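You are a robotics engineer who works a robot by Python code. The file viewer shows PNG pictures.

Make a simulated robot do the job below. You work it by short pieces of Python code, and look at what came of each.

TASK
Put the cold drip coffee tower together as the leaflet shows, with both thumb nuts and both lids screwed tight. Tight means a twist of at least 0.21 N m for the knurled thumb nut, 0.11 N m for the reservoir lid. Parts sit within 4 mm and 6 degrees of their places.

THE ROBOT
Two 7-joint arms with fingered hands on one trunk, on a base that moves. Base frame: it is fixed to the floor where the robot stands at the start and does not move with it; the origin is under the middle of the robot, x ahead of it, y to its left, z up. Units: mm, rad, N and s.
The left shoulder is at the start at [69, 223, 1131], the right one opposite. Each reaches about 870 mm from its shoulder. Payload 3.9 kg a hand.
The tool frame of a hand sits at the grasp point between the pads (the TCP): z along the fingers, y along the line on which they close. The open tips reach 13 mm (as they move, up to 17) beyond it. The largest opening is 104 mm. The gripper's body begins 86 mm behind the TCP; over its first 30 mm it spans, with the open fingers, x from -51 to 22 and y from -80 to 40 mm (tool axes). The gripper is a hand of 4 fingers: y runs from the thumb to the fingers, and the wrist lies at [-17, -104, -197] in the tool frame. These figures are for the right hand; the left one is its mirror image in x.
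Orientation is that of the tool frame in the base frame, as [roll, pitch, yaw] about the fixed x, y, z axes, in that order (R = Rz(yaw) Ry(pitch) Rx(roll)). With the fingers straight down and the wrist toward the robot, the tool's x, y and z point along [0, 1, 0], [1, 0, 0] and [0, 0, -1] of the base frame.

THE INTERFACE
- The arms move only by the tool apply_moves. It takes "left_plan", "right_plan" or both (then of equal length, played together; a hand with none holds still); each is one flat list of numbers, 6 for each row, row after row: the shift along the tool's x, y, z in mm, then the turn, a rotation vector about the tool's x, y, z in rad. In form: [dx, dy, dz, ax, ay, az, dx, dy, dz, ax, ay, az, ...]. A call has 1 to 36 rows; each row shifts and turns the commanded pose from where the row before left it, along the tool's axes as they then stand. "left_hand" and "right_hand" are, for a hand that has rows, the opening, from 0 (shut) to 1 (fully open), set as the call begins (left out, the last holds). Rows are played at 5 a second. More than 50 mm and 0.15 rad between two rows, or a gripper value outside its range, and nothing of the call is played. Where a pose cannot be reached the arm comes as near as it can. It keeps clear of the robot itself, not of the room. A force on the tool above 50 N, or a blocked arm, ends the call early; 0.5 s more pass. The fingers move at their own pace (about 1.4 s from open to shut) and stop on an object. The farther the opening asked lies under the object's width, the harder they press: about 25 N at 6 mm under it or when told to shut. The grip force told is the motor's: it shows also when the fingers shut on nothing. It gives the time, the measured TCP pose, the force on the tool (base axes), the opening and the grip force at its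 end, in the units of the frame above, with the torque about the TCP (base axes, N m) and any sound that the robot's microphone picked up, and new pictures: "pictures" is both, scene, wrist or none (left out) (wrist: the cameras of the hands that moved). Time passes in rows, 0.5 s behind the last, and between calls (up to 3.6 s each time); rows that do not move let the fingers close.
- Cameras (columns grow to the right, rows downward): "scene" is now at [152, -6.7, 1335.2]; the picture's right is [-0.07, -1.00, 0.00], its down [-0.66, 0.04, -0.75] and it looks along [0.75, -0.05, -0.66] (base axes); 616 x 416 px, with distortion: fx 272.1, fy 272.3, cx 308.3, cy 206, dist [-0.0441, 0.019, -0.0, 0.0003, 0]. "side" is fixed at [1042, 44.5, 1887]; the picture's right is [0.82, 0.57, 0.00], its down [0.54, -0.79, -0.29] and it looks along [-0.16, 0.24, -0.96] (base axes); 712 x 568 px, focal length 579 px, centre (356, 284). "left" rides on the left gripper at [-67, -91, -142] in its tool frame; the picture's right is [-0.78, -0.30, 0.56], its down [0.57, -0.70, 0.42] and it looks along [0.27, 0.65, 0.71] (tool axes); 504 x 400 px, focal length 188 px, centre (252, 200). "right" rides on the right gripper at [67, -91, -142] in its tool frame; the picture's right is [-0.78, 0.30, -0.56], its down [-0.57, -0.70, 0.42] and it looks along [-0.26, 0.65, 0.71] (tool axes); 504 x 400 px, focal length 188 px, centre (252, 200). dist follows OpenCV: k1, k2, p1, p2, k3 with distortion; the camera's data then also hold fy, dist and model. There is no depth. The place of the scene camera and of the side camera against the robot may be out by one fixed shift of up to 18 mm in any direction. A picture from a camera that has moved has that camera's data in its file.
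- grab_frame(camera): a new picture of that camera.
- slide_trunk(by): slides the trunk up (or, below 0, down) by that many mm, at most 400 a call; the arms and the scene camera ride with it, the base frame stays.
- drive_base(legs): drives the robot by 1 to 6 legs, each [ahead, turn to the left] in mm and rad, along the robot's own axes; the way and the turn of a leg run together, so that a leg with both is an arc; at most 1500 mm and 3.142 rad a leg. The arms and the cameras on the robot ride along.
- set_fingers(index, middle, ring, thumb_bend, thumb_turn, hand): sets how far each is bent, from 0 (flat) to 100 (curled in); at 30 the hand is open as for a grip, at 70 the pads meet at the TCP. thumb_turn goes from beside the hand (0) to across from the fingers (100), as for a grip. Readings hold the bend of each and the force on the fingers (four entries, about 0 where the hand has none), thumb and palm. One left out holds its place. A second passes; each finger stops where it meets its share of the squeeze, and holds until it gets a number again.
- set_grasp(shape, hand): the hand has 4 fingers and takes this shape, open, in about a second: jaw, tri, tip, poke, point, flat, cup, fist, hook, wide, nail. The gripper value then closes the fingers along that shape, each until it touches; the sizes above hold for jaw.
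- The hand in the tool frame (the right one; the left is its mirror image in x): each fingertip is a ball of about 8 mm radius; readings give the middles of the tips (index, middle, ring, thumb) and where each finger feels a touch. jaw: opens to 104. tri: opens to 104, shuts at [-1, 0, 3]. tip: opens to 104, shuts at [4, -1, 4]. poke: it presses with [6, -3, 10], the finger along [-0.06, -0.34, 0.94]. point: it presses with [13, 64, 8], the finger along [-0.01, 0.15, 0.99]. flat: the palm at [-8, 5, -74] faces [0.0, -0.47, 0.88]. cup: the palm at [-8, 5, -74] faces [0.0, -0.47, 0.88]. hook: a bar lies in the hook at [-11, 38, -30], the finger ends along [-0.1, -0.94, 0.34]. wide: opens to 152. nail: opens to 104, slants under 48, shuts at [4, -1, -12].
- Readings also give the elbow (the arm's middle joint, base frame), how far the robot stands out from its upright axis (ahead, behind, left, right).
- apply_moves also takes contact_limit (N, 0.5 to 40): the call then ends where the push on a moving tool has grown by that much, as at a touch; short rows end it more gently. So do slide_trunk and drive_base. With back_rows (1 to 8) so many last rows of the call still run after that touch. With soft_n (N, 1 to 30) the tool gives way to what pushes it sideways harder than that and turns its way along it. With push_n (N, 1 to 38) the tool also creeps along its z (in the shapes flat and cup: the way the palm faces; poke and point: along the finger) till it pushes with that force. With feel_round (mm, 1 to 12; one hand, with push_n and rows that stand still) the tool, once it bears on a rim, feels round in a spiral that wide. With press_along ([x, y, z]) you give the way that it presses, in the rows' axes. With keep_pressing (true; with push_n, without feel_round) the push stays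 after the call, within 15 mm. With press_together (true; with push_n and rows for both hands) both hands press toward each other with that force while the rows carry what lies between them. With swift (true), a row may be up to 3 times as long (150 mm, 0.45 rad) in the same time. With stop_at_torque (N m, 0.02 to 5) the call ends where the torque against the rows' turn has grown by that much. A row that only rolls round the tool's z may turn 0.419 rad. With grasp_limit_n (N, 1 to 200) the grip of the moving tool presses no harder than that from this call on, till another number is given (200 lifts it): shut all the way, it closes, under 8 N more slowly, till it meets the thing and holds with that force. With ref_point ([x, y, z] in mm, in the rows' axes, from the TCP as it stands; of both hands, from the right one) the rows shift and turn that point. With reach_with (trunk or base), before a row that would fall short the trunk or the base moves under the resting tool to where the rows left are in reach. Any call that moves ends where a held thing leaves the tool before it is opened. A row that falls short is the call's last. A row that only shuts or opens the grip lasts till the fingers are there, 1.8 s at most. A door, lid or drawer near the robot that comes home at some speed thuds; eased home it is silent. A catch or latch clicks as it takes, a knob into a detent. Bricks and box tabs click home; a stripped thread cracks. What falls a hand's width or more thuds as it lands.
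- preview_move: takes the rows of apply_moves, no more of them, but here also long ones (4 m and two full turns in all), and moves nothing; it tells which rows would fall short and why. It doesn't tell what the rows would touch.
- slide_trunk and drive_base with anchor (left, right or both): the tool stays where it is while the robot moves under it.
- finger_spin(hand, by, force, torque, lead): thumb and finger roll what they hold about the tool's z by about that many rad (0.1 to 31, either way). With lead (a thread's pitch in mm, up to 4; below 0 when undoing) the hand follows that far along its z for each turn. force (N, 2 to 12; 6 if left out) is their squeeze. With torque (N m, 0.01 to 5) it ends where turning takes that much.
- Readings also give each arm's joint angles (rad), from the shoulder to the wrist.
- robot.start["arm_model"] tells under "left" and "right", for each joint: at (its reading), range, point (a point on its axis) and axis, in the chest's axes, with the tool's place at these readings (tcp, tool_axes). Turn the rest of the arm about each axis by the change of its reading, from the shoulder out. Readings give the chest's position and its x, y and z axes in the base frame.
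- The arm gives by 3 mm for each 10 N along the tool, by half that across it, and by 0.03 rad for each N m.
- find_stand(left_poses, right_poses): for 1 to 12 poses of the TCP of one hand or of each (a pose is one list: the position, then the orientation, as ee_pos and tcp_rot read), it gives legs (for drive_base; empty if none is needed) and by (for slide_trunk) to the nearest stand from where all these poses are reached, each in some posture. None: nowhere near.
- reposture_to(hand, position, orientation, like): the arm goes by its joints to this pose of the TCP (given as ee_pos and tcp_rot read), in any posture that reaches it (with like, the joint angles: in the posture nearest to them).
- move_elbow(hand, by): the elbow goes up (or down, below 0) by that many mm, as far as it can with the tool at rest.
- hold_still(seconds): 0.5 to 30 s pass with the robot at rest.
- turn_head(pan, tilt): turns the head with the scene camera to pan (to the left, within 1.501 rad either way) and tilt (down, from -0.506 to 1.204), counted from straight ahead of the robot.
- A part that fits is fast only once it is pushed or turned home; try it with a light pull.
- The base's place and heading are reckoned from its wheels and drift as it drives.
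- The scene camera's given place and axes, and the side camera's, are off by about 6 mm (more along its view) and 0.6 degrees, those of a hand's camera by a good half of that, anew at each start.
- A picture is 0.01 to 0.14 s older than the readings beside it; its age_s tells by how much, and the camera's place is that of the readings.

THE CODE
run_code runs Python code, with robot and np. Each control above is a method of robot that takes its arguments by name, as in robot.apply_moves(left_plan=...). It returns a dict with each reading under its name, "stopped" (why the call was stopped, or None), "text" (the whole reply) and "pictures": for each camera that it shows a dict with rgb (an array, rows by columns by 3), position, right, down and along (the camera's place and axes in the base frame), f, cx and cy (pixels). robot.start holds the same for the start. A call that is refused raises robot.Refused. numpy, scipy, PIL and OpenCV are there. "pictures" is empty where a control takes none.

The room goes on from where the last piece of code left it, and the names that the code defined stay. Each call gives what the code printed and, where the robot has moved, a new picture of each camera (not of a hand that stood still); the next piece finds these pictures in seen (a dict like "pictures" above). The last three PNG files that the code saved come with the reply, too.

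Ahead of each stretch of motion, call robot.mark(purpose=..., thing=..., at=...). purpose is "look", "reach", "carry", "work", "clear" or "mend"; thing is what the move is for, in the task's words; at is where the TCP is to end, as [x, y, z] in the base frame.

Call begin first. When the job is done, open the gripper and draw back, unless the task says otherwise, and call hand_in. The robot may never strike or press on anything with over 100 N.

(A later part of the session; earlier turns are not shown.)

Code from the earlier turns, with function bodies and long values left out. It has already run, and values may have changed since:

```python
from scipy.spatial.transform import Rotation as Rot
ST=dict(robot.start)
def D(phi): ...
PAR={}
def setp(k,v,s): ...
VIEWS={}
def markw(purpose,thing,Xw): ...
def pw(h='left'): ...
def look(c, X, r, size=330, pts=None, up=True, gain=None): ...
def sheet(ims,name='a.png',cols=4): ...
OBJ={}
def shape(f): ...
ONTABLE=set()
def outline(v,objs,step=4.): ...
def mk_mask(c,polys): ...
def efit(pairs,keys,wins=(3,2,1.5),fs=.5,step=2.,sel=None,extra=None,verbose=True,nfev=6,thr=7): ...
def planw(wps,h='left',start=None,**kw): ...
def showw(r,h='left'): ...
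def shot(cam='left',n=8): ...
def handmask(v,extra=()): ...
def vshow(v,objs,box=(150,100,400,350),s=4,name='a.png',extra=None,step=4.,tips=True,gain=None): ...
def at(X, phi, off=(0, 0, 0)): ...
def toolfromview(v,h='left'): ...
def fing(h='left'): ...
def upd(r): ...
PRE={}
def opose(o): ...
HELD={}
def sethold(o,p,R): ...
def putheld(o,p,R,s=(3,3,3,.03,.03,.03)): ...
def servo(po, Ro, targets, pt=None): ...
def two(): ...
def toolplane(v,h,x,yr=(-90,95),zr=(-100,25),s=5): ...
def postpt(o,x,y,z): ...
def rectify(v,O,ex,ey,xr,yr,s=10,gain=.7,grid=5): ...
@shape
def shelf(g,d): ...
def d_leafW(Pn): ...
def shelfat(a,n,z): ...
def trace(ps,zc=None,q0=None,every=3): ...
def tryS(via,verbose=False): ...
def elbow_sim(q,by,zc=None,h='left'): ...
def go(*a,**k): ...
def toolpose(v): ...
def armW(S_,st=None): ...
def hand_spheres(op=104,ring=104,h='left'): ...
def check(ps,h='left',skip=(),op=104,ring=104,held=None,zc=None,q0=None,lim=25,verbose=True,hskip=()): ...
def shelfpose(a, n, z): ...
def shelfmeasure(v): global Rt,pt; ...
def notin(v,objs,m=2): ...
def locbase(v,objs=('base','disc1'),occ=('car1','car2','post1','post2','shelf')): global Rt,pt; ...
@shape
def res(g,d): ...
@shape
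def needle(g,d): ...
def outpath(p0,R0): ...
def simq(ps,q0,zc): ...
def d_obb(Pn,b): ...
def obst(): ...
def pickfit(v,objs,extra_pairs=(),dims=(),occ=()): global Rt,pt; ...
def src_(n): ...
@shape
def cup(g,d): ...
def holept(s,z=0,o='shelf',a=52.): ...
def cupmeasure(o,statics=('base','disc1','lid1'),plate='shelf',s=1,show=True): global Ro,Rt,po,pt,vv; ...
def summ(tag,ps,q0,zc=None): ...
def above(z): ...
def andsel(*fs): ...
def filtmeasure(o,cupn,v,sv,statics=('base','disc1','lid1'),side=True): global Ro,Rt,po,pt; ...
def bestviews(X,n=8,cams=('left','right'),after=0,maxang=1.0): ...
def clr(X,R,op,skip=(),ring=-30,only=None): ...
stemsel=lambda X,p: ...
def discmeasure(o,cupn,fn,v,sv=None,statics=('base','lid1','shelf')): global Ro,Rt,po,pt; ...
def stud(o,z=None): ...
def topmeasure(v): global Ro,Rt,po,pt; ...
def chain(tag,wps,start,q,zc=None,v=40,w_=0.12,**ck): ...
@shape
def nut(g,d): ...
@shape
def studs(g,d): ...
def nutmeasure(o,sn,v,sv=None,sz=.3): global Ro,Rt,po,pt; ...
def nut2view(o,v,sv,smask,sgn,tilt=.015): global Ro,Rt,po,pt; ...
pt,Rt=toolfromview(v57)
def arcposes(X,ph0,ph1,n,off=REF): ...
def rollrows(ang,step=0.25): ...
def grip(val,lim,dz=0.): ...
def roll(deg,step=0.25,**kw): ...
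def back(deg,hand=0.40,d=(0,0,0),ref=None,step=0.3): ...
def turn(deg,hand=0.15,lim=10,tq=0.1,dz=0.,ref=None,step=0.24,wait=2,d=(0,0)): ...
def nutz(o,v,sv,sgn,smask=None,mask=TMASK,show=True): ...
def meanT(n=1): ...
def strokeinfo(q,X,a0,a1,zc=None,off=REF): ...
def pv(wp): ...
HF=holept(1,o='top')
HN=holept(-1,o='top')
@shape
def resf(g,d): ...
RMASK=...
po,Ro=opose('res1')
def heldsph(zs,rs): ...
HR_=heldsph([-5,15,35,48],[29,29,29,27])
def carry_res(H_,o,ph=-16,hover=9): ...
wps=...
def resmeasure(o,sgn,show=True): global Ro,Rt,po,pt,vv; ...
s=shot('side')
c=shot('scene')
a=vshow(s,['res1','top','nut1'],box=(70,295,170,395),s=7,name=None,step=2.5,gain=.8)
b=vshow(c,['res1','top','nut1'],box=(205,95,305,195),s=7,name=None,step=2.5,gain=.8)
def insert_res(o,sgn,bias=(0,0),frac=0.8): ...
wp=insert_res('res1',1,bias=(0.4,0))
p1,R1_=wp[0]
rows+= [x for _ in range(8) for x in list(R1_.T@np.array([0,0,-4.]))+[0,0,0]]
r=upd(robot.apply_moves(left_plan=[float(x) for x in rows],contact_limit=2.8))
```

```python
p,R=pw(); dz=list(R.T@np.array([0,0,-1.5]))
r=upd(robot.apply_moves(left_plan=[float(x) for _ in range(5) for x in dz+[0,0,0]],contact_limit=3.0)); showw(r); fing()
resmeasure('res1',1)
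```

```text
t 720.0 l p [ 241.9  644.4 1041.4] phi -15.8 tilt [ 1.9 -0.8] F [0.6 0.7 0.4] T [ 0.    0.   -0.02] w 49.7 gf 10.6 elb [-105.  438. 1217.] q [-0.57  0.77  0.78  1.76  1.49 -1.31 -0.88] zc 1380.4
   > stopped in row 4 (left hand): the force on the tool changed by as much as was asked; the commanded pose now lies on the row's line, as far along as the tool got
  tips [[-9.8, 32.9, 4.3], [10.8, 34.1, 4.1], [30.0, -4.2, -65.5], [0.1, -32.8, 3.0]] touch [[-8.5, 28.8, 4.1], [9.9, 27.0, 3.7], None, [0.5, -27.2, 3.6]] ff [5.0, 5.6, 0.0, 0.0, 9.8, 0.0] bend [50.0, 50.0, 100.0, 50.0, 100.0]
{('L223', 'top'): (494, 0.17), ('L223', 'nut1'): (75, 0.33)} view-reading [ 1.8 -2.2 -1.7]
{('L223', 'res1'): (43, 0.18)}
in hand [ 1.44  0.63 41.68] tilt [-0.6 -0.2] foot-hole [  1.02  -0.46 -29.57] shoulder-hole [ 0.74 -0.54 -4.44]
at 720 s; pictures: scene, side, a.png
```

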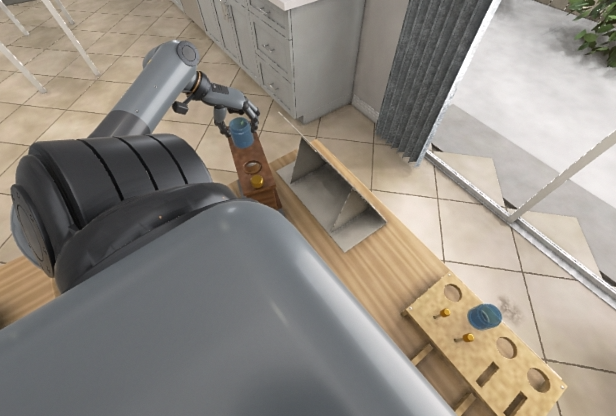

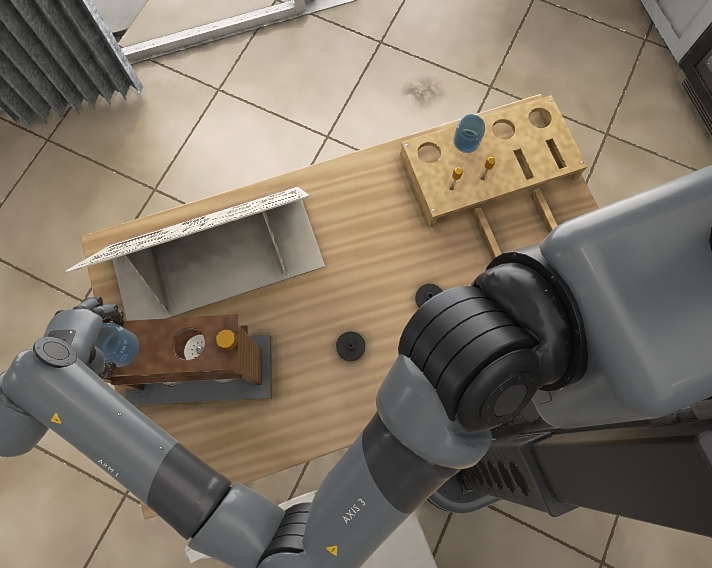

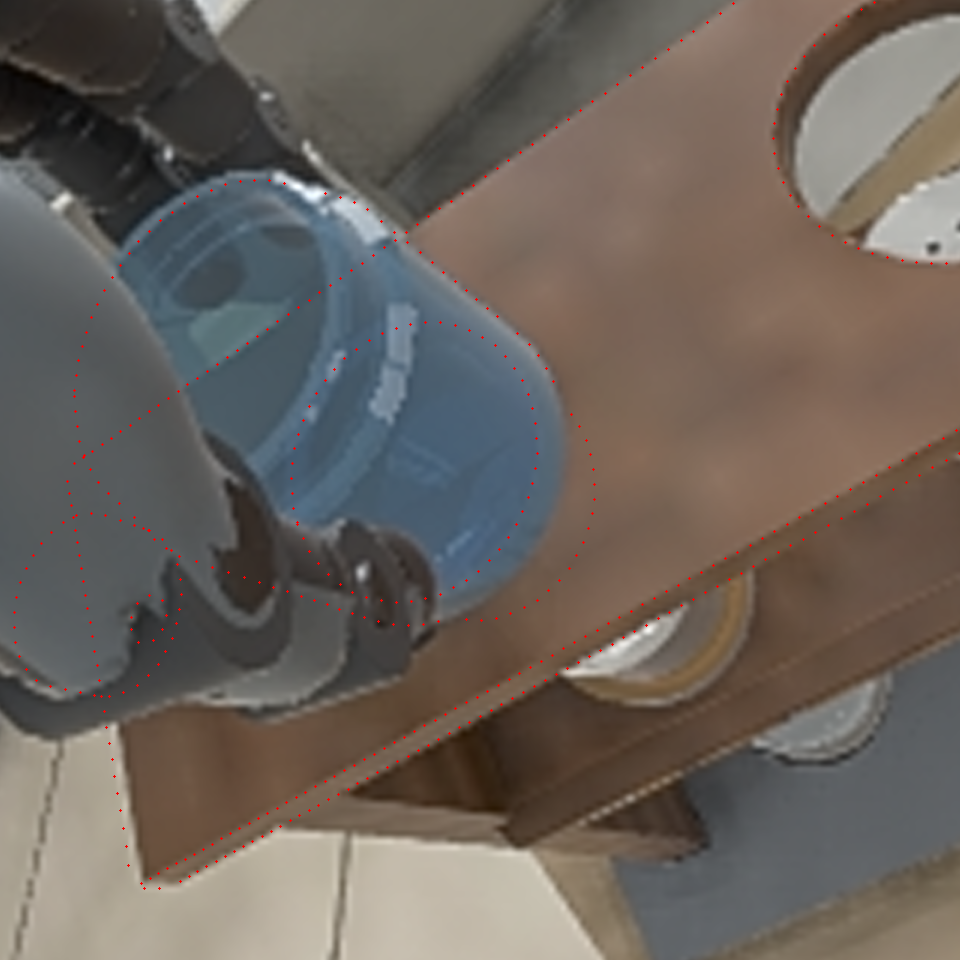

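```python
def placed(o,X,s=(.7,.7,.7)):
    PRE.pop(o,None); ONTABLE.discard(o); setp('o_'+o,np.array(X,float),list(s))
OBJ['res1']='res'; placed('res1',HF+[0,0,-3.5])
p,R=pw(); X=opose('res2')[0]; PH=-28
wps=[(p+[0,0,52],R,10),(np.array([385,440,1100.]),D(-16)),(np.array([445,220,1060.]),D(-22)),(np.array([500,-30,940.]),D(PH)),(at([X[0],X[1],872],PH,(.6,-.6,0))-[1.5,.4,0],D(PH))]
go(wps,v=42,chk=dict(op=72,ring=-30,skip=('res1',),lim=30),dry=True)
print(pv([(at([X[0],X[1],819],PH,(.6,-.6,0)),PH)]))
markw('reach','reservoir',wps[-1][0])
r=go(wps,v=42,hand=0.70,head=2)
v=shot('left'); handmask(v); d=pickfit(v,['res2','rack'])
vshow(v,['res2','rack'],box=(170,120,390,340),s=4,name='a.png',gain=.9)
```

```text
rows 23 ikfail [] q [ 0.46  0.04 -1.    1.21  0.04 -0.86  0.65] min|q6| 0.86 elbow [ 179.  221. 1127.] near {('hand', 'res2'): (24, 22)}
every row is in reach
t 726.6 l p [507.  -82.1 871.1] phi -28.0 tilt [-0.2  0.1] F [-0.8 -0.  -0.3] T [ 0.01  0.01 -0.03] w 71.5 gf 0.1 elb [ 190.  232. 1130.] q [ 0.5   0.09 -1.08  1.23  0.07 -0.86  0.72] zc 1382.4
{'res2': (58, 0.13), 'rack': (336, 0.12)} view-reading [1.1 0.3 1.9]
at 727 s; pictures: scene, left, side, a.png
```

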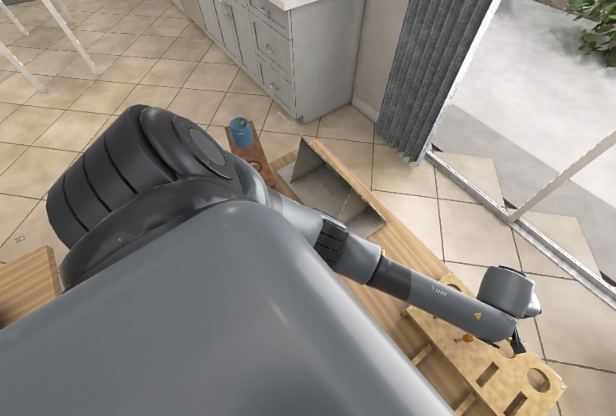

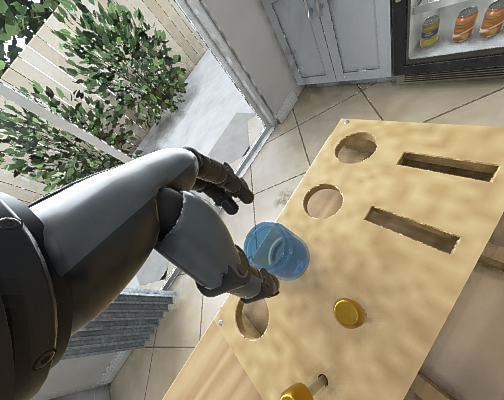

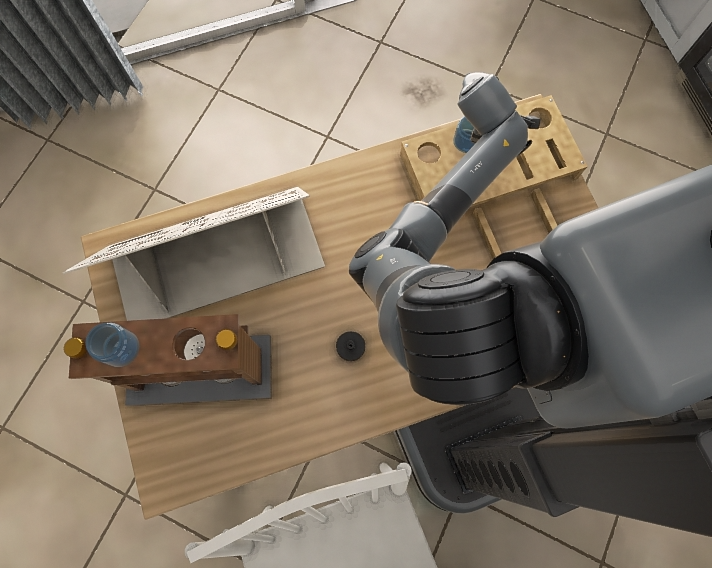

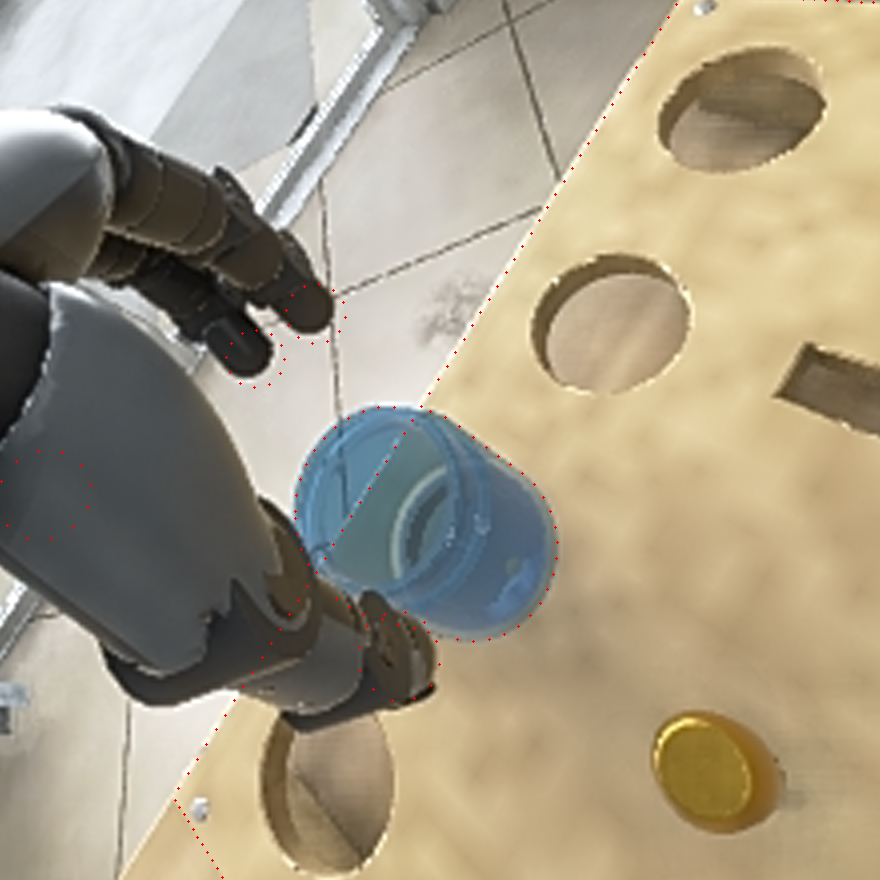

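```python
X=opose('res2')[0]; tgt=at([X[0],X[1],820.5],PH,(0.7,0.5,0))-d
markw('reach','reservoir',tgt)
r=go([(tgt+[0,0,30],D(PH),8),(tgt,D(PH))],v=18,chk=dict(op=72,ring=-30,skip=('res2',)))
v=shot('left'); handmask(v); d=pickfit(v,['rack']); e=(Rt.T@(opose('res2')[0]-pt)); print('res in hand',e.round(1))
if np.hypot(e[0]-.7,e[1]-.5)<3:
    r=upd(robot.apply_moves(left_plan=[float(e[0]-.7),float(e[1]-.5),0,0,0,0]+[0.]*6*2,left_hand=0.44,grasp_limit_n=11)); showw(r); fing()
    v=shot('left'); handmask(v); d=pickfit(v,['rack']); sethold('res2',pt,Rt); print(HELD['res2'][0])
vshow(v,['res2','rack'],box=(170,120,390,340),s=4,name='a.png',gain=.9)
```

```text
rows 5 ikfail [] q [ 0.52  0.01 -1.11  0.97  0.03 -0.67  0.77] min|q6| 0.67 elbow [ 189.  209. 1136.] near {}
t 727.9 l p [510.3 -78.9 821. ] phi -28.0 tilt [ 0.3 -0.2] F [ 0.5  0.5 -0.2] T [-0.01 -0.04  0.  ] w 71.5 gf 0.0 elb [ 185.  208. 1132.] q [ 0.51  0.02 -1.09  0.99  0.02 -0.68  0.76] zc 1382.4
{'rack': (331, 0.08)} view-reading [ 1.5 -1.3  0.4]
res in hand [ 1.  -0.8 43. ]
t 729.0 l p [508.7 -79.  820. ] phi -28.0 tilt [ 0.3 -0.2] F [-0.  -0.4 -0.1] T [0.   0.01 0.01] w 50.8 gf 10.9 elb [ 188.  210. 1132.] q [ 0.5   0.02 -1.09  1.    0.02 -0.68  0.76] zc 1382.4
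  tips [[-10.4, 33.4, 4.0], [11.0, 33.9, 3.1], [29.7, -7.6, -58.4], [0.5, -33.0, 2.3]] touch [[-8.1, 27.9, 4.5], [10.8, 28.3, 3.6], None, [1.0, -27.6, 2.1]] ff [5.1, 4.6, 0.0, 0.0, 9.9, 0.0] bend [50.0, 50.0, 98.0, 51.0, 100.0]
{'rack': (325, 0.08)} view-reading [2.1 0.1 1.2]
[ 0.337  0.774 42.865]
at 729 s; pictures: scene, left, side, a.png
```

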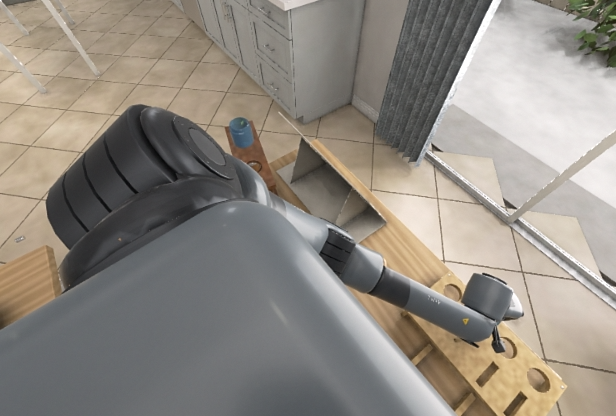

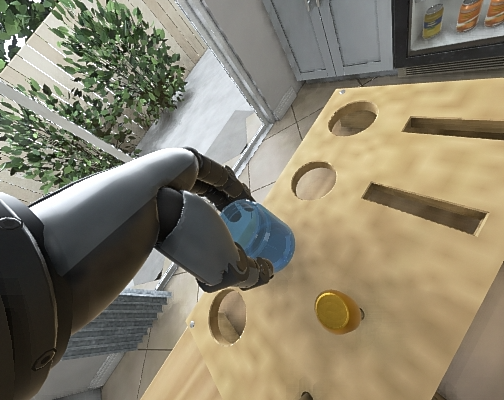

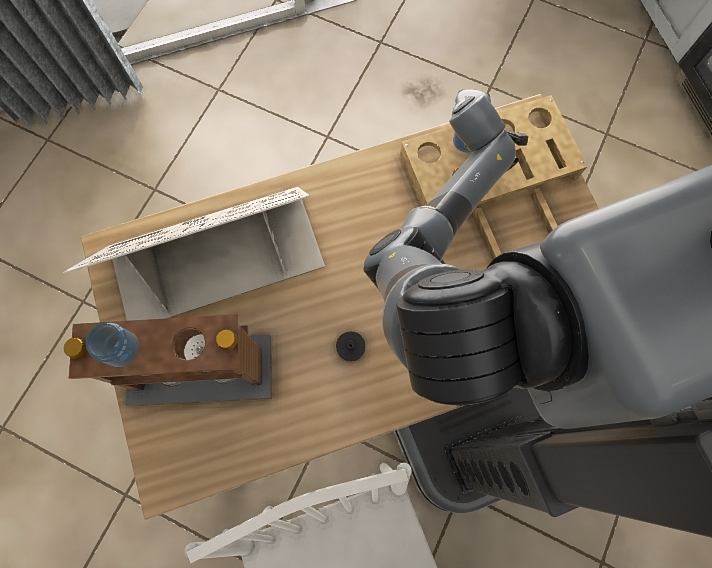

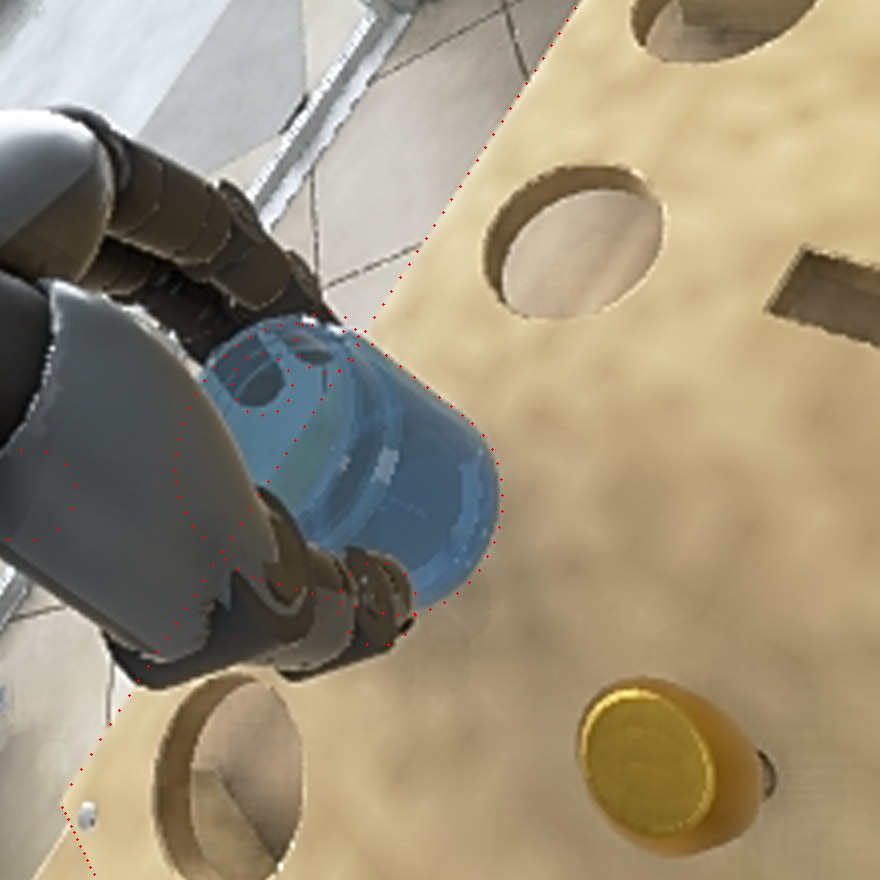

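```python
OBJ['res2']='resf'; HELD['res2']=(np.array([0.7,0.8,42.5]),HELD['res2'][1])
def liftgo(lift,wps,v=32,w_=0.12,chk=None,dry=False,**kw):
    p,R=pw(); rows=[]
    for dz in lift: rows+=[float(x) for x in R.T@np.array([0,0,dz])]+[0.,0.,0.]
    r2,ps=planw(wps,start=(p+[0,0,sum(lift)],R),v=v,w=w_); rows+=r2
    if chk is not None: check(ps,**chk)
    t=robot.preview_move(left_plan=rows)['text']; print(len(rows)//6,t.split('\n')[0][:200])
    if not t.startswith('every row'): raise RuntimeError('reach')
    if dry: return
    r=upd(robot.apply_moves(left_plan=rows,**kw)); showw(r)
    if r.get('stopped') and 'left the tool' in r['stopped']: raise RuntimeError('DROPPED')
    return r
tg,Rf=carry_res(HN,'res2'); tg=tg+[-2.0,1.0,0.5]; print(tg); p,R=pw()
wps=[(p+[0,0,85],R),(np.array([485,60,990.]),D(-24)),(np.array([440,240,1090.]),D(-20)),(np.array([375,430,1108.]),D(-16)),(tg+[16,-6,28],Rf,20),(tg,Rf)]
markw('carry','reservoir',HN+[0,0,40])
r=liftgo([6,11,15],wps,v=32,chk=dict(op=52,ring=-30,held=HR_,skip=('res2',),lim=30)); fing()
resmeasure('res2',-1)
```

```text
[ 213.976  543.626 1079.627]
rows 28 ikfail [] q [-0.94  0.73  0.81  2.23  1.51 -1.14 -0.63] min|q6| 0.83 elbow [-185.  408. 1273.] near {('held', 'rack'): (13, 0), ('held', 'top'): (2, 27), ('held', 'nut1'): (20, 27)}
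31 every row is in reach
t 735.6 l p [ 218.1  544.6 1080.4] phi -16.2 tilt [0.2 0.1] F [ 1.2 -0.6 -0.8] T [-0.   -0.01 -0.01] w 49.8 gf 10.8 elb [-179.  400. 1255.] q [-0.88  0.7   0.82  2.23  1.48 -1.21 -0.64] zc 1379.7
  tips [[-10.4, 33.4, 4.0], [11.0, 33.9, 3.1], [29.6, -4.8, -63.6], [0.5, -33.0, 2.3]] touch [[-7.7, 28.5, 3.9], [10.0, 27.4, 3.9], None, [1.3, -27.3, 2.5]] ff [5.0, 5.3, 0.0, 0.0, 9.7, 0.0] bend [50.0, 50.0, 100.0, 51.0, 100.0]
{('L227', 'top'): (272, 0.19), ('L227', 'nut1'): (49, 0.2), ('L227', 'nut2'): (12, 0.83)} view-reading [-0.1 -1.5 -1.9]
{('L227', 'res2'): (67, 0.15)}
in hand [ 1.43  1.22 42.36] tilt [-0.4 -1.2] foot-hole [2.81 1.75 8.47] shoulder-hole [ 2.64  1.24 33.59]
at 736 s; pictures: scene, left, side, a.png
```

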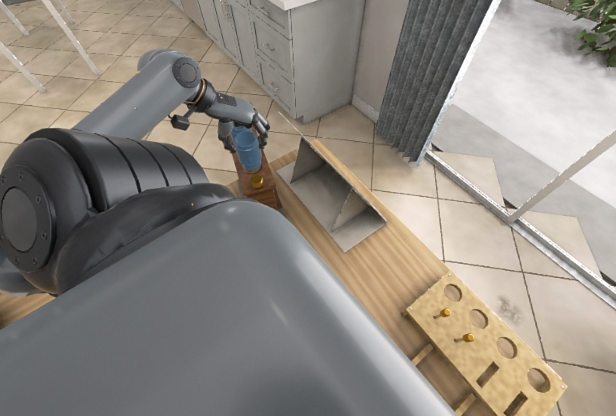

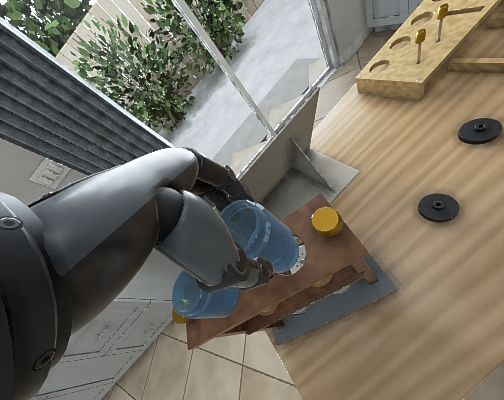

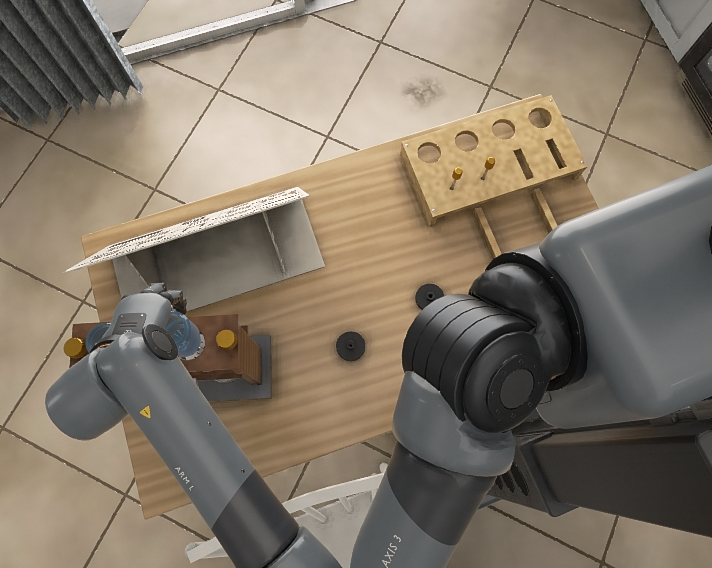

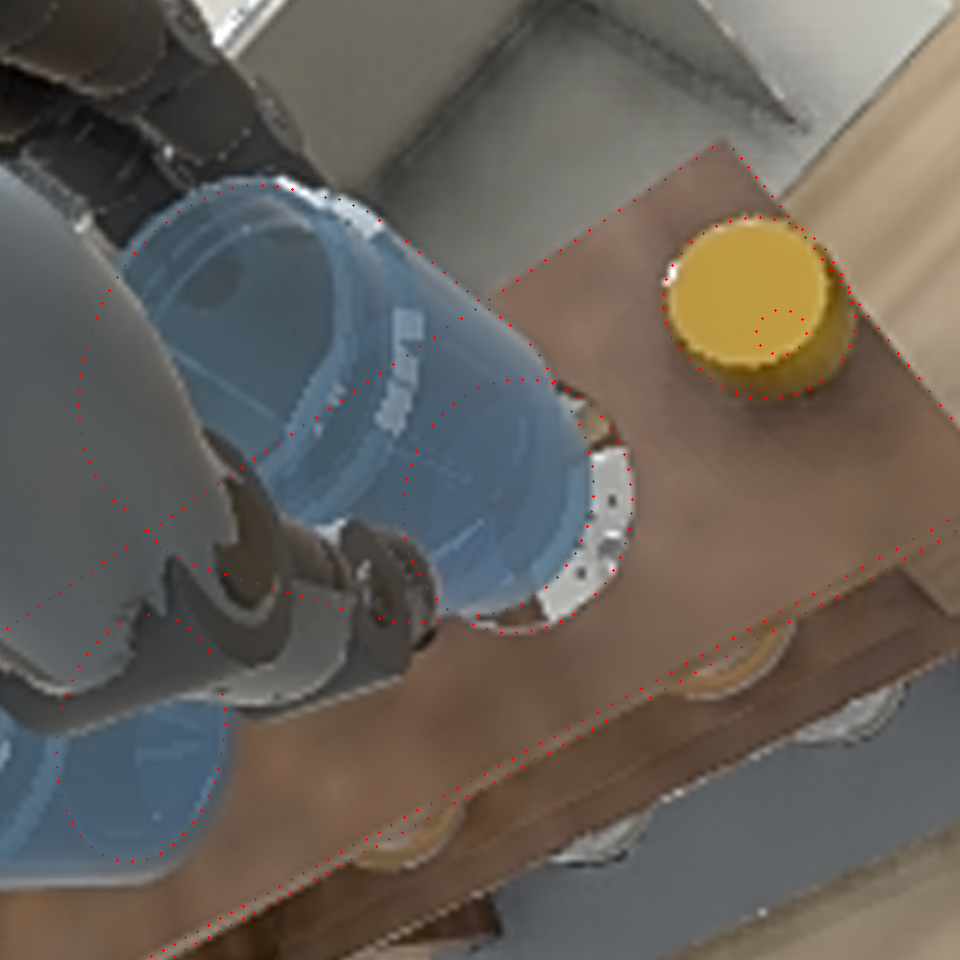

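```python
wp=insert_res('res2',-1,bias=(0.3,0)); print(wp[0][0]-pw()[0])
p1,R1_=wp[0]
rows,_=planw([(p1,R1_)],v=3,w=0.015,n=2,ease=False); rows+= [x for dz in [4]*7+[2.5,2,1.5,1.5,1.5,1.5] for x in list(R1_.T@np.array([0,0,-dz]))+[0,0,0]]
r=upd(robot.apply_moves(left_plan=[float(x) for x in rows],contact_limit=2.8)); showw(r); fing()
resmeasure('res2',-1)
```

```text
[-2.147 -0.644 -4.443]
t 738.8 l p [ 213.   544.5 1043.1] phi -16.2 tilt [-0.4 -0.4] F [0.2 0.5 0.6] T [-0.03 -0.02 -0.01] w 49.7 gf 11.2 elb [-176.  396. 1246.] q [-0.86  0.67  0.73  2.18  1.44 -1.16 -0.69] zc 1379.7
   > stopped in row 13 (left hand): the force on the tool changed by as much as was asked; the commanded pose now lies on the row's line, as far along as the tool got
  tips [[-10.4, 33.4, 4.0], [11.0, 33.9, 3.1], [29.6, -4.8, -63.6], [1.0, -33.1, 3.4]] touch [[-8.6, 28.0, 3.5], [10.0, 29.0, 3.9], None, [1.5, -27.4, 3.5]] ff [5.2, 5.6, 0.0, 0.0, 10.1, 0.0] bend [50.0, 50.0, 100.0, 51.0, 100.0]
{('L228', 'top'): (270, 0.17), ('L228', 'nut1'): (55, 0.19), ('L228', 'nut2'): (12, 1.11)} view-reading [ 2.9 -2.1 -1.6]
{('L228', 'res2'): (44, 0.2)}
in hand [ 1.61  0.7  42.36] tilt [ 0.9 -0.4] foot-hole [ -0.51   0.57 -28.52] shoulder-hole [-0.09  0.42 -3.4 ]
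at 739 s; pictures: scene, left, side, a.png
```

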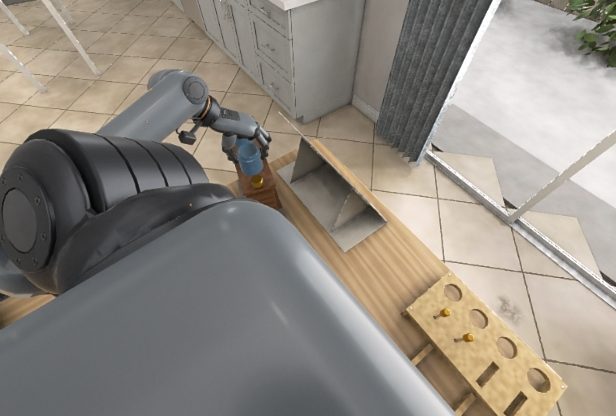

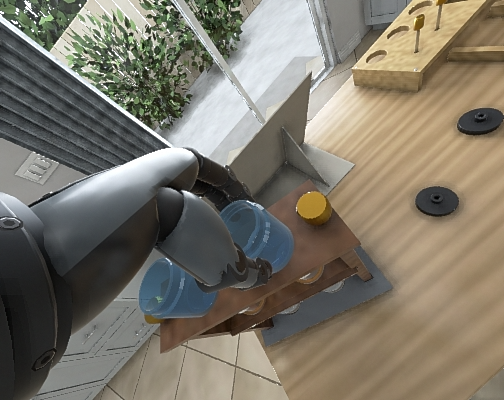

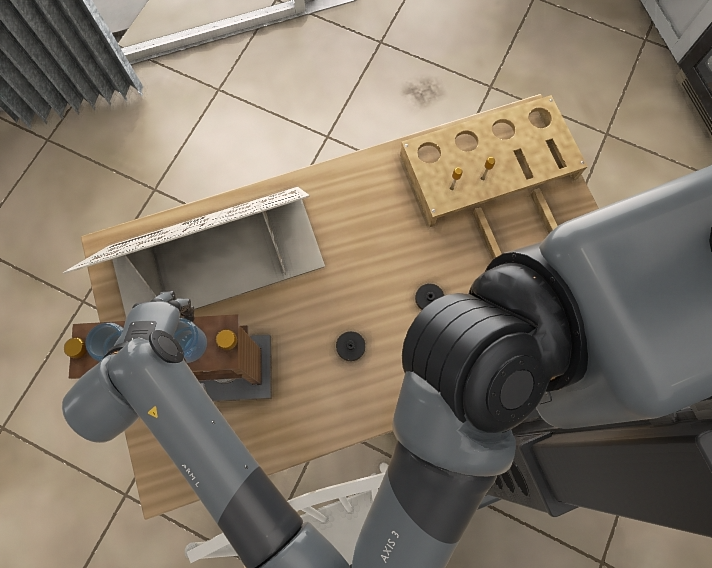

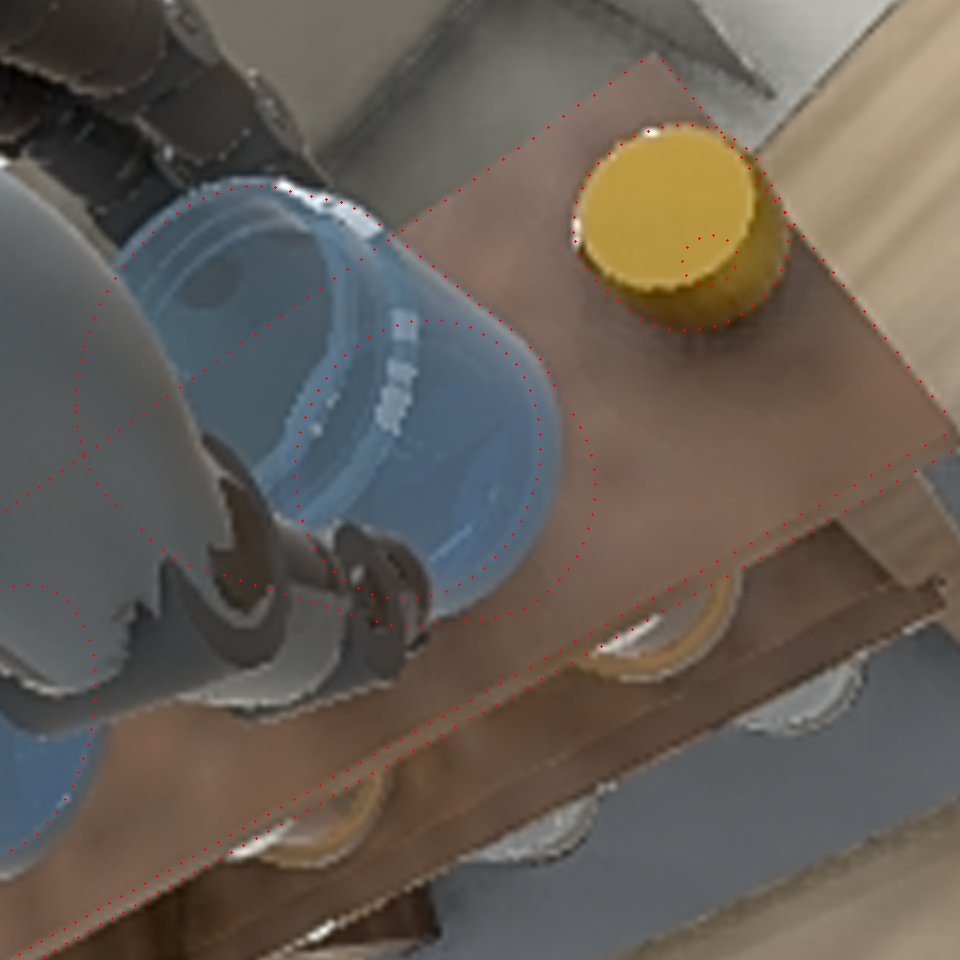

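```python
OBJ['res2']='res'; placed('res2',HN+[0,0,-3.5])
ims=[]
for o in('lid1','lid2'):
    X=opose(o)[0]+[0,0,8]; bv=bestviews(X); print(o,X,bv)
    ims+=[look(v,X,r=42,size=330,gain=.55) for _,v,_ in bv]
sheet(ims[:8],'a.png',4); sheet(ims[8:],'b.png',4)
```

```text
lid1 [180.551 295.395 730.038] [(274, 'L18', 43), (277, 'L136', 50), (296, 'L134', 53), (326, 'L16', 52), (407, 'L156', 55), (427, 'L133', 58), (434, 'L154', 58), (444, 'L197', 80)]
lid2 [223.14  108.818 730.037] [(155, 'L169', 73), (191, 'L167', 76), (194, 'L18', 74), (263, 'L16', 78), (400, 'L136', 32), (405, 'L94', 41), (406, 'L99', 50), (413, 'L134', 35)]
at 739 s; pictures: a.png, b.png
```

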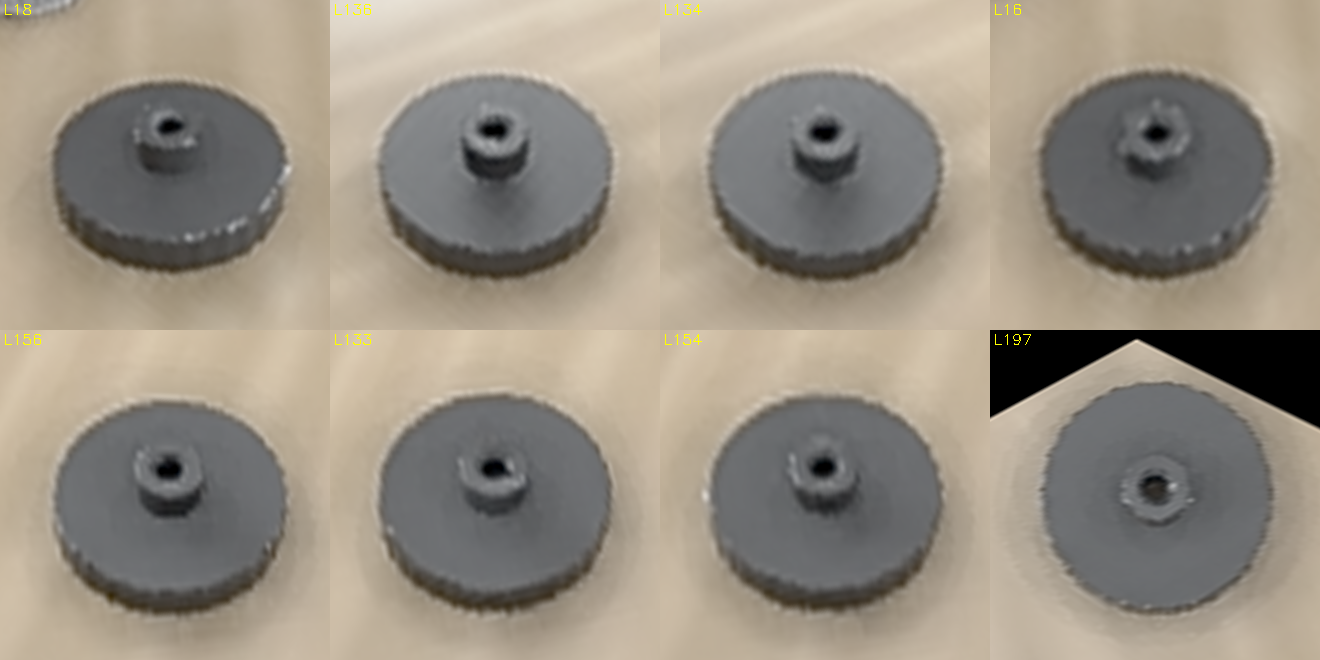

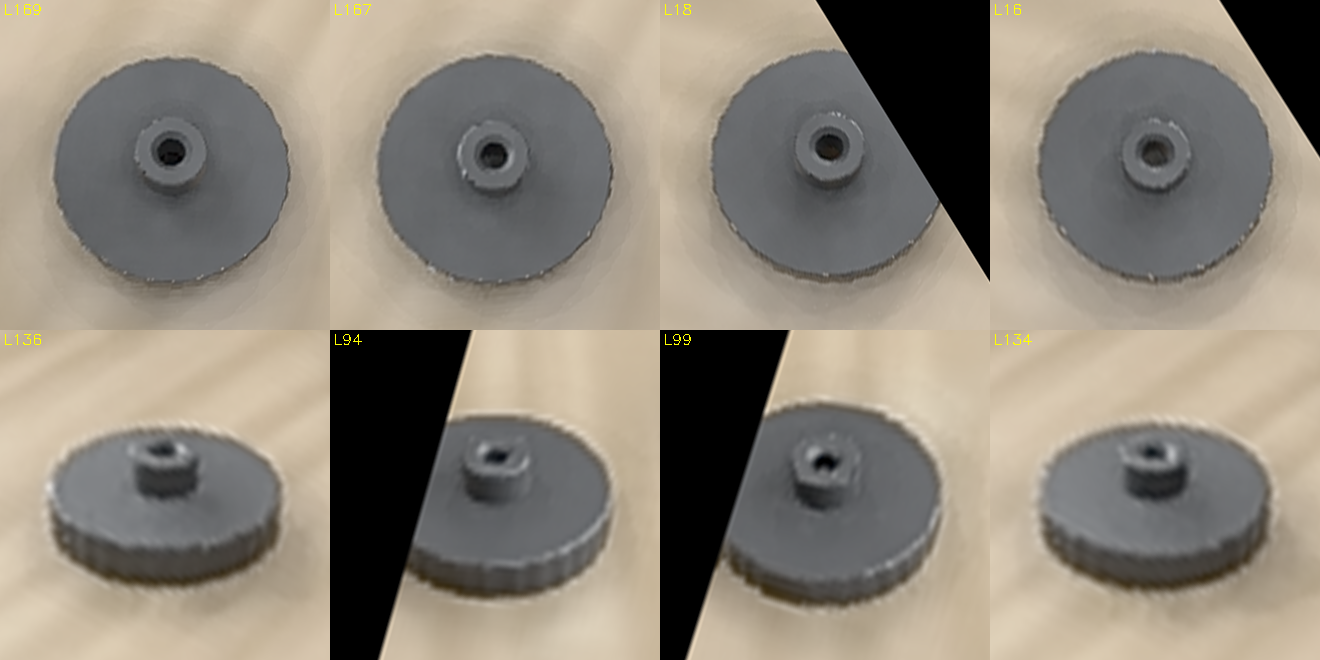

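```python
@shape
def lid(g,d):
    g.part(g.circ(d[0],d[1]),g.circ(d[0],0)); h=PAR['d_hub']; g.part(g.circ(h[0],d[1]),g.circ(h[0],h[1]))
setp('d_hub',[8.3,20.5],[1,3]); setp('d_lid',PAR['d_lid'],[.7,1.5])
ims=[]
for v,o in(('L18','lid1'),('L136','lid1'),('L136','lid2'),('L94','lid2'),('L169','lid2'),('L134','lid1')):
    ims.append(look(v,opose(o)[0]+[0,0,8],r=40,size=420,gain=.55,pts=np.vstack(outline(v,[o],3.))))
sheet(ims,'a.png',3)
p,R=pw(); q=np.array(ST['left_joint angles']); ZC=1480; up=ZC-ST['chest position'][2]; s0=(p+[0,0,up],R)
L1_=opose('lid1')[0]; ck=dict(op=72,ring=-30,lim=30)
wA=[(np.array([300,400,1095.]),D(-5)),(np.array([260,315,920.]),D(45)),(np.array([L1_[0],L1_[1],775.]),D(90))]
s,q1=chain('to lid1',wA,s0,q,ZC,v=42,**ck)
s,q2=chain('down',[(np.array([L1_[0],L1_[1],735.]),D(90))],s,q1,ZC,**ck,skip=('lid1',))
wB=[(np.array([L1_[0],L1_[1],770.]),D(90),15),(np.array([290,335,980.]),D(100)),(np.array([325,440,1100.]),D(115)),(np.array([290,590,1105.]),D(130)),(HF+[0,0,80],D(140))]
s,q3=chain('carry',wB,s,q2,ZC,v=32,**ck,skip=('lid1',))
for X in(HF,HN):
    last,qq,Q=strokeinfo(q3,np.r_[X[:2],1066],140,-170,ZC,off=np.zeros(3)); print(last,Q[::4].round(2))
```

```text
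to lid1 20 bad 0 maxstep 0.27 q [-0.51 -0.37  0.12  1.16 -1.34 -0.81  2.14] minq6 0.6 maxq4 2.39
rows 20 ikfail [] q [-0.51 -0.37  0.12  1.16 -1.34 -0.81  2.14] min|q6| 0.60 elbow [ -58.  128. 1225.] near {('hand', 'lid1'): (25, 19)}
down 1 bad 0 maxstep 0.24 q [-0.38 -0.28  0.14  0.92 -1.38 -0.79  2.31] minq6 0.79 maxq4 0.92
rows 1 ikfail [] q [-0.38 -0.28  0.14  0.92 -1.38 -0.79  2.31] min|q6| 0.79 elbow [ -34.  155. 1209.] near {('hand', 'table'): (2, 0)}
carry 23 bad 3 maxstep 0.16 q [ 0.19  0.13  0.77  1.54 -0.69 -1.78  1.53] minq6 0.8 maxq4 1.9
rows 23 ikfail [] q [ 0.19  0.13  0.77  1.54 -0.69 -1.78  1.53] min|q6| 0.80 elbow [ 110.  296. 1205.] near {('hand', 'table'): (18, 0), ('hand', 'res1'): (14, 21)}
-106.5909090909091 [[ 0.14  0.11  0.74  1.56 -0.66 -1.69  1.47]
 [-0.05  0.08  0.66  1.76 -0.48 -1.47  1.09]
 [-0.23  0.12  0.63  1.89 -0.16 -1.27  0.68]
 [-0.39  0.26  0.63  1.93  0.3  -1.12  0.24]
 [-0.5   0.46  0.64  1.87  0.83 -1.07 -0.27]
 [-0.5   0.65  0.66  1.7   1.28 -1.18 -0.82]
 [-0.39  0.82  0.61  1.47  1.51 -1.43 -1.32]
 [-0.23  0.95  0.47  1.24  1.58 -1.68 -1.75]
 [-0.06  1.04  0.25  1.09  1.54 -1.87 -2.16]]
-170.0 [[-0.02 -0.18  0.62  1.88 -0.8  -1.74  1.49]
 [-0.24 -0.19  0.5   2.04 -0.64 -1.49  1.14]
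 [-0.44 -0.13  0.44  2.17 -0.34 -1.26  0.76]
 [-0.62  0.05  0.43  2.23  0.12 -1.09  0.36]
 [-0.77  0.33  0.47  2.2   0.67 -0.97 -0.08]
 [-0.82  0.59  0.53  2.09  1.22 -0.97 -0.62]
 [-0.75  0.77  0.55  1.92  1.57 -1.19 -1.14]
 [-0.62  0.91  0.47  1.77  1.7  -1.44 -1.54]
 [-0.48  1.04  0.32  1.67  1.72 -1.66 -1.9 ]
 [-0.36  1.13  0.15  1.66  1.65 -1.81 -2.23]
 [-0.29  1.2  -0.02  1.73  1.51 -1.88 -2.56]]
at 739 s; pictures: a.png
```

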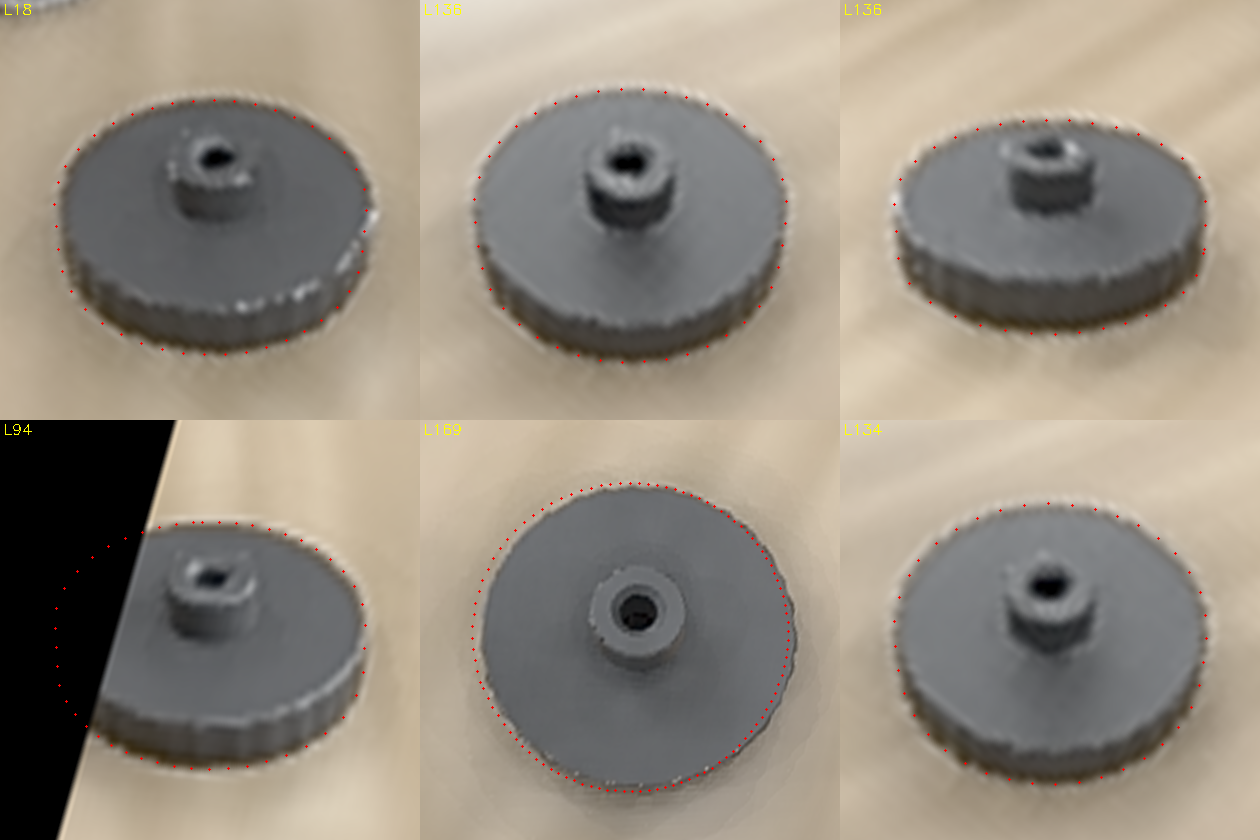

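```python
setp('d_hub',[8.3,21.5],[1,3])
for phl in(20,40,60):
    print('---',phl)
    wA=[(np.array([300,400,1095.]),D(-8)),(np.array([255,320,920.]),D(phl/2)),(np.array([L1_[0],L1_[1],772.]),D(phl))]
    s,q1=chain('to lid1',wA,s0,q,ZC,v=42,**ck)
    s,q2=chain('down',[(np.array([L1_[0],L1_[1],735.]),D(phl))],s,q1,ZC,v=10,**ck,skip=('lid1',))
    wB=[(np.array([L1_[0],L1_[1],770.]),D(phl),15),(np.array([290,335,980.]),D(phl+30)),(np.array([325,440,1100.]),D(105)),(np.array([295,590,1112.]),D(130)),(HF+[0,0,85],D(140))]
    s,q3=chain('carry',wB,s,q2,ZC,v=32,**ck,skip=('lid1',))
    print(pv([(a[0]-[0,0,up],a[1]) for a in wA]+[(np.array([L1_[0],L1_[1],735.-up]),D(phl))]+[(a[0]-[0,0,up],a[1]) for a in wB]))
```

```text
--- 20
to lid1 15 bad 0 maxstep 0.21 q [-0.66 -0.25  0.08  1.39 -0.17 -0.11  0.03] minq6 0.11 maxq4 2.38
rows 15 ikfail [] q [-0.66 -0.25  0.08  1.39 -0.17 -0.11  0.03] min|q6| 0.11 elbow [-105.  150. 1236.] near {('hand', 'lid1'): (21, 14)}
down 6 bad 0 maxstep 0.05 q [-0.54 -0.25  0.17  1.18 -0.15 -0.01  0.  ] minq6 0.01 maxq4 1.37
rows 6 ikfail [] q [-0.54 -0.25  0.17  1.18 -0.15 -0.01  0.  ] min|q6| 0.01 elbow [ -76.  159. 1220.] near {('hand', 'table'): (2, 5)}
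carry 25 bad 3 maxstep 0.2 q [ 0.25  0.09  0.84  1.54 -0.77 -1.75  1.48] minq6 0.06 maxq4 2.04
rows 25 ikfail [3, 4] q [ 0.25  0.09  0.84  1.54 -0.77 -1.75  1.48] min|q6| 0.06 elbow [ 125.  286. 1208.] near {('hand', 'table'): (19, 0), ('hand', 'res1'): (19, 23)}
left hand would fall short: row 3 (row 3: the arm would meet the robot's body; short by 29.0 mm and 0.035 rad; another posture of the arm reaches the last pose; with reach_with the robot looks for a place from which the rows are in reach)
--- 40
to lid1 15 bad 4 maxstep 0.23 q [-0.52 -0.37  0.51  1.35 -0.91 -0.01  0.6 ] minq6 0.01 maxq4 2.38
rows 15 ikfail [11, 12, 13, 14] q [-0.52 -0.37  0.52  1.34 -0.99  0.    0.67] min|q6| 0.00 elbow [ -66.  135. 1225.] near {('hand', 'lid1'): (21, 14)}
down 6 bad 6 maxstep 0.09 q [-0.35 -0.37  0.69  1.22 -0.58  0.04  0.2 ] minq6 0.0 maxq4 1.33
rows 6 ikfail [0, 1, 2, 3, 4, 5] q [-0.35 -0.37  0.67  1.24 -0.48  0.02  0.1 ] min|q6| 0.00 elbow [ -30.  144. 1211.] near {('hand', 'table'): (2, 5)}
carry 23 bad 4 maxstep 0.59 q [ 0.24  0.1   0.82  1.54 -0.76 -1.76  1.48] minq6 0.01 maxq4 1.99
rows 23 ikfail [0, 1, 2] q [ 0.24  0.1   0.82  1.54 -0.76 -1.76  1.48] min|q6| 0.01 elbow [ 122.  288. 1207.] near {('hand', 'table'): (18, 0), ('hand', 'res1'): (19, 21)}
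every row is in reach
--- 60
to lid1 16 bad 3 maxstep 0.45 q [-0.62 -0.32  0.16  1.21 -1.63 -0.4   1.98] minq6 0.33 maxq4 2.38
rows 16 ikfail [] q [-0.62 -0.32  0.15  1.21 -1.63 -0.4   1.98] min|q6| 0.33 elbow [ -89.  136. 1234.] near {('hand', 'lid1'): (21, 15)}
down 6 bad 0 maxstep 0.05 q [-0.51 -0.21  0.12  0.99 -1.72 -0.45  2.23] minq6 0.41 maxq4 1.18
rows 6 ikfail [] q [-0.51 -0.21  0.12  0.99 -1.72 -0.45  2.23] min|q6| 0.41 elbow [ -72.  171. 1216.] near {('hand', 'table'): (2, 5)}
carry 23 bad 2 maxstep 0.21 q [ 0.22  0.11  0.8   1.55 -0.73 -1.78  1.5 ] minq6 0.41 maxq4 1.96
rows 23 ikfail [] q [ 0.22  0.11  0.8   1.55 -0.73 -1.78  1.5 ] min|q6| 0.41 elbow [ 117.  292. 1207.] near {('hand', 'table'): (18, 0), ('hand', 'res1'): (19, 21)}
every row is in reach
at 739 s; pictures: scene, side
```

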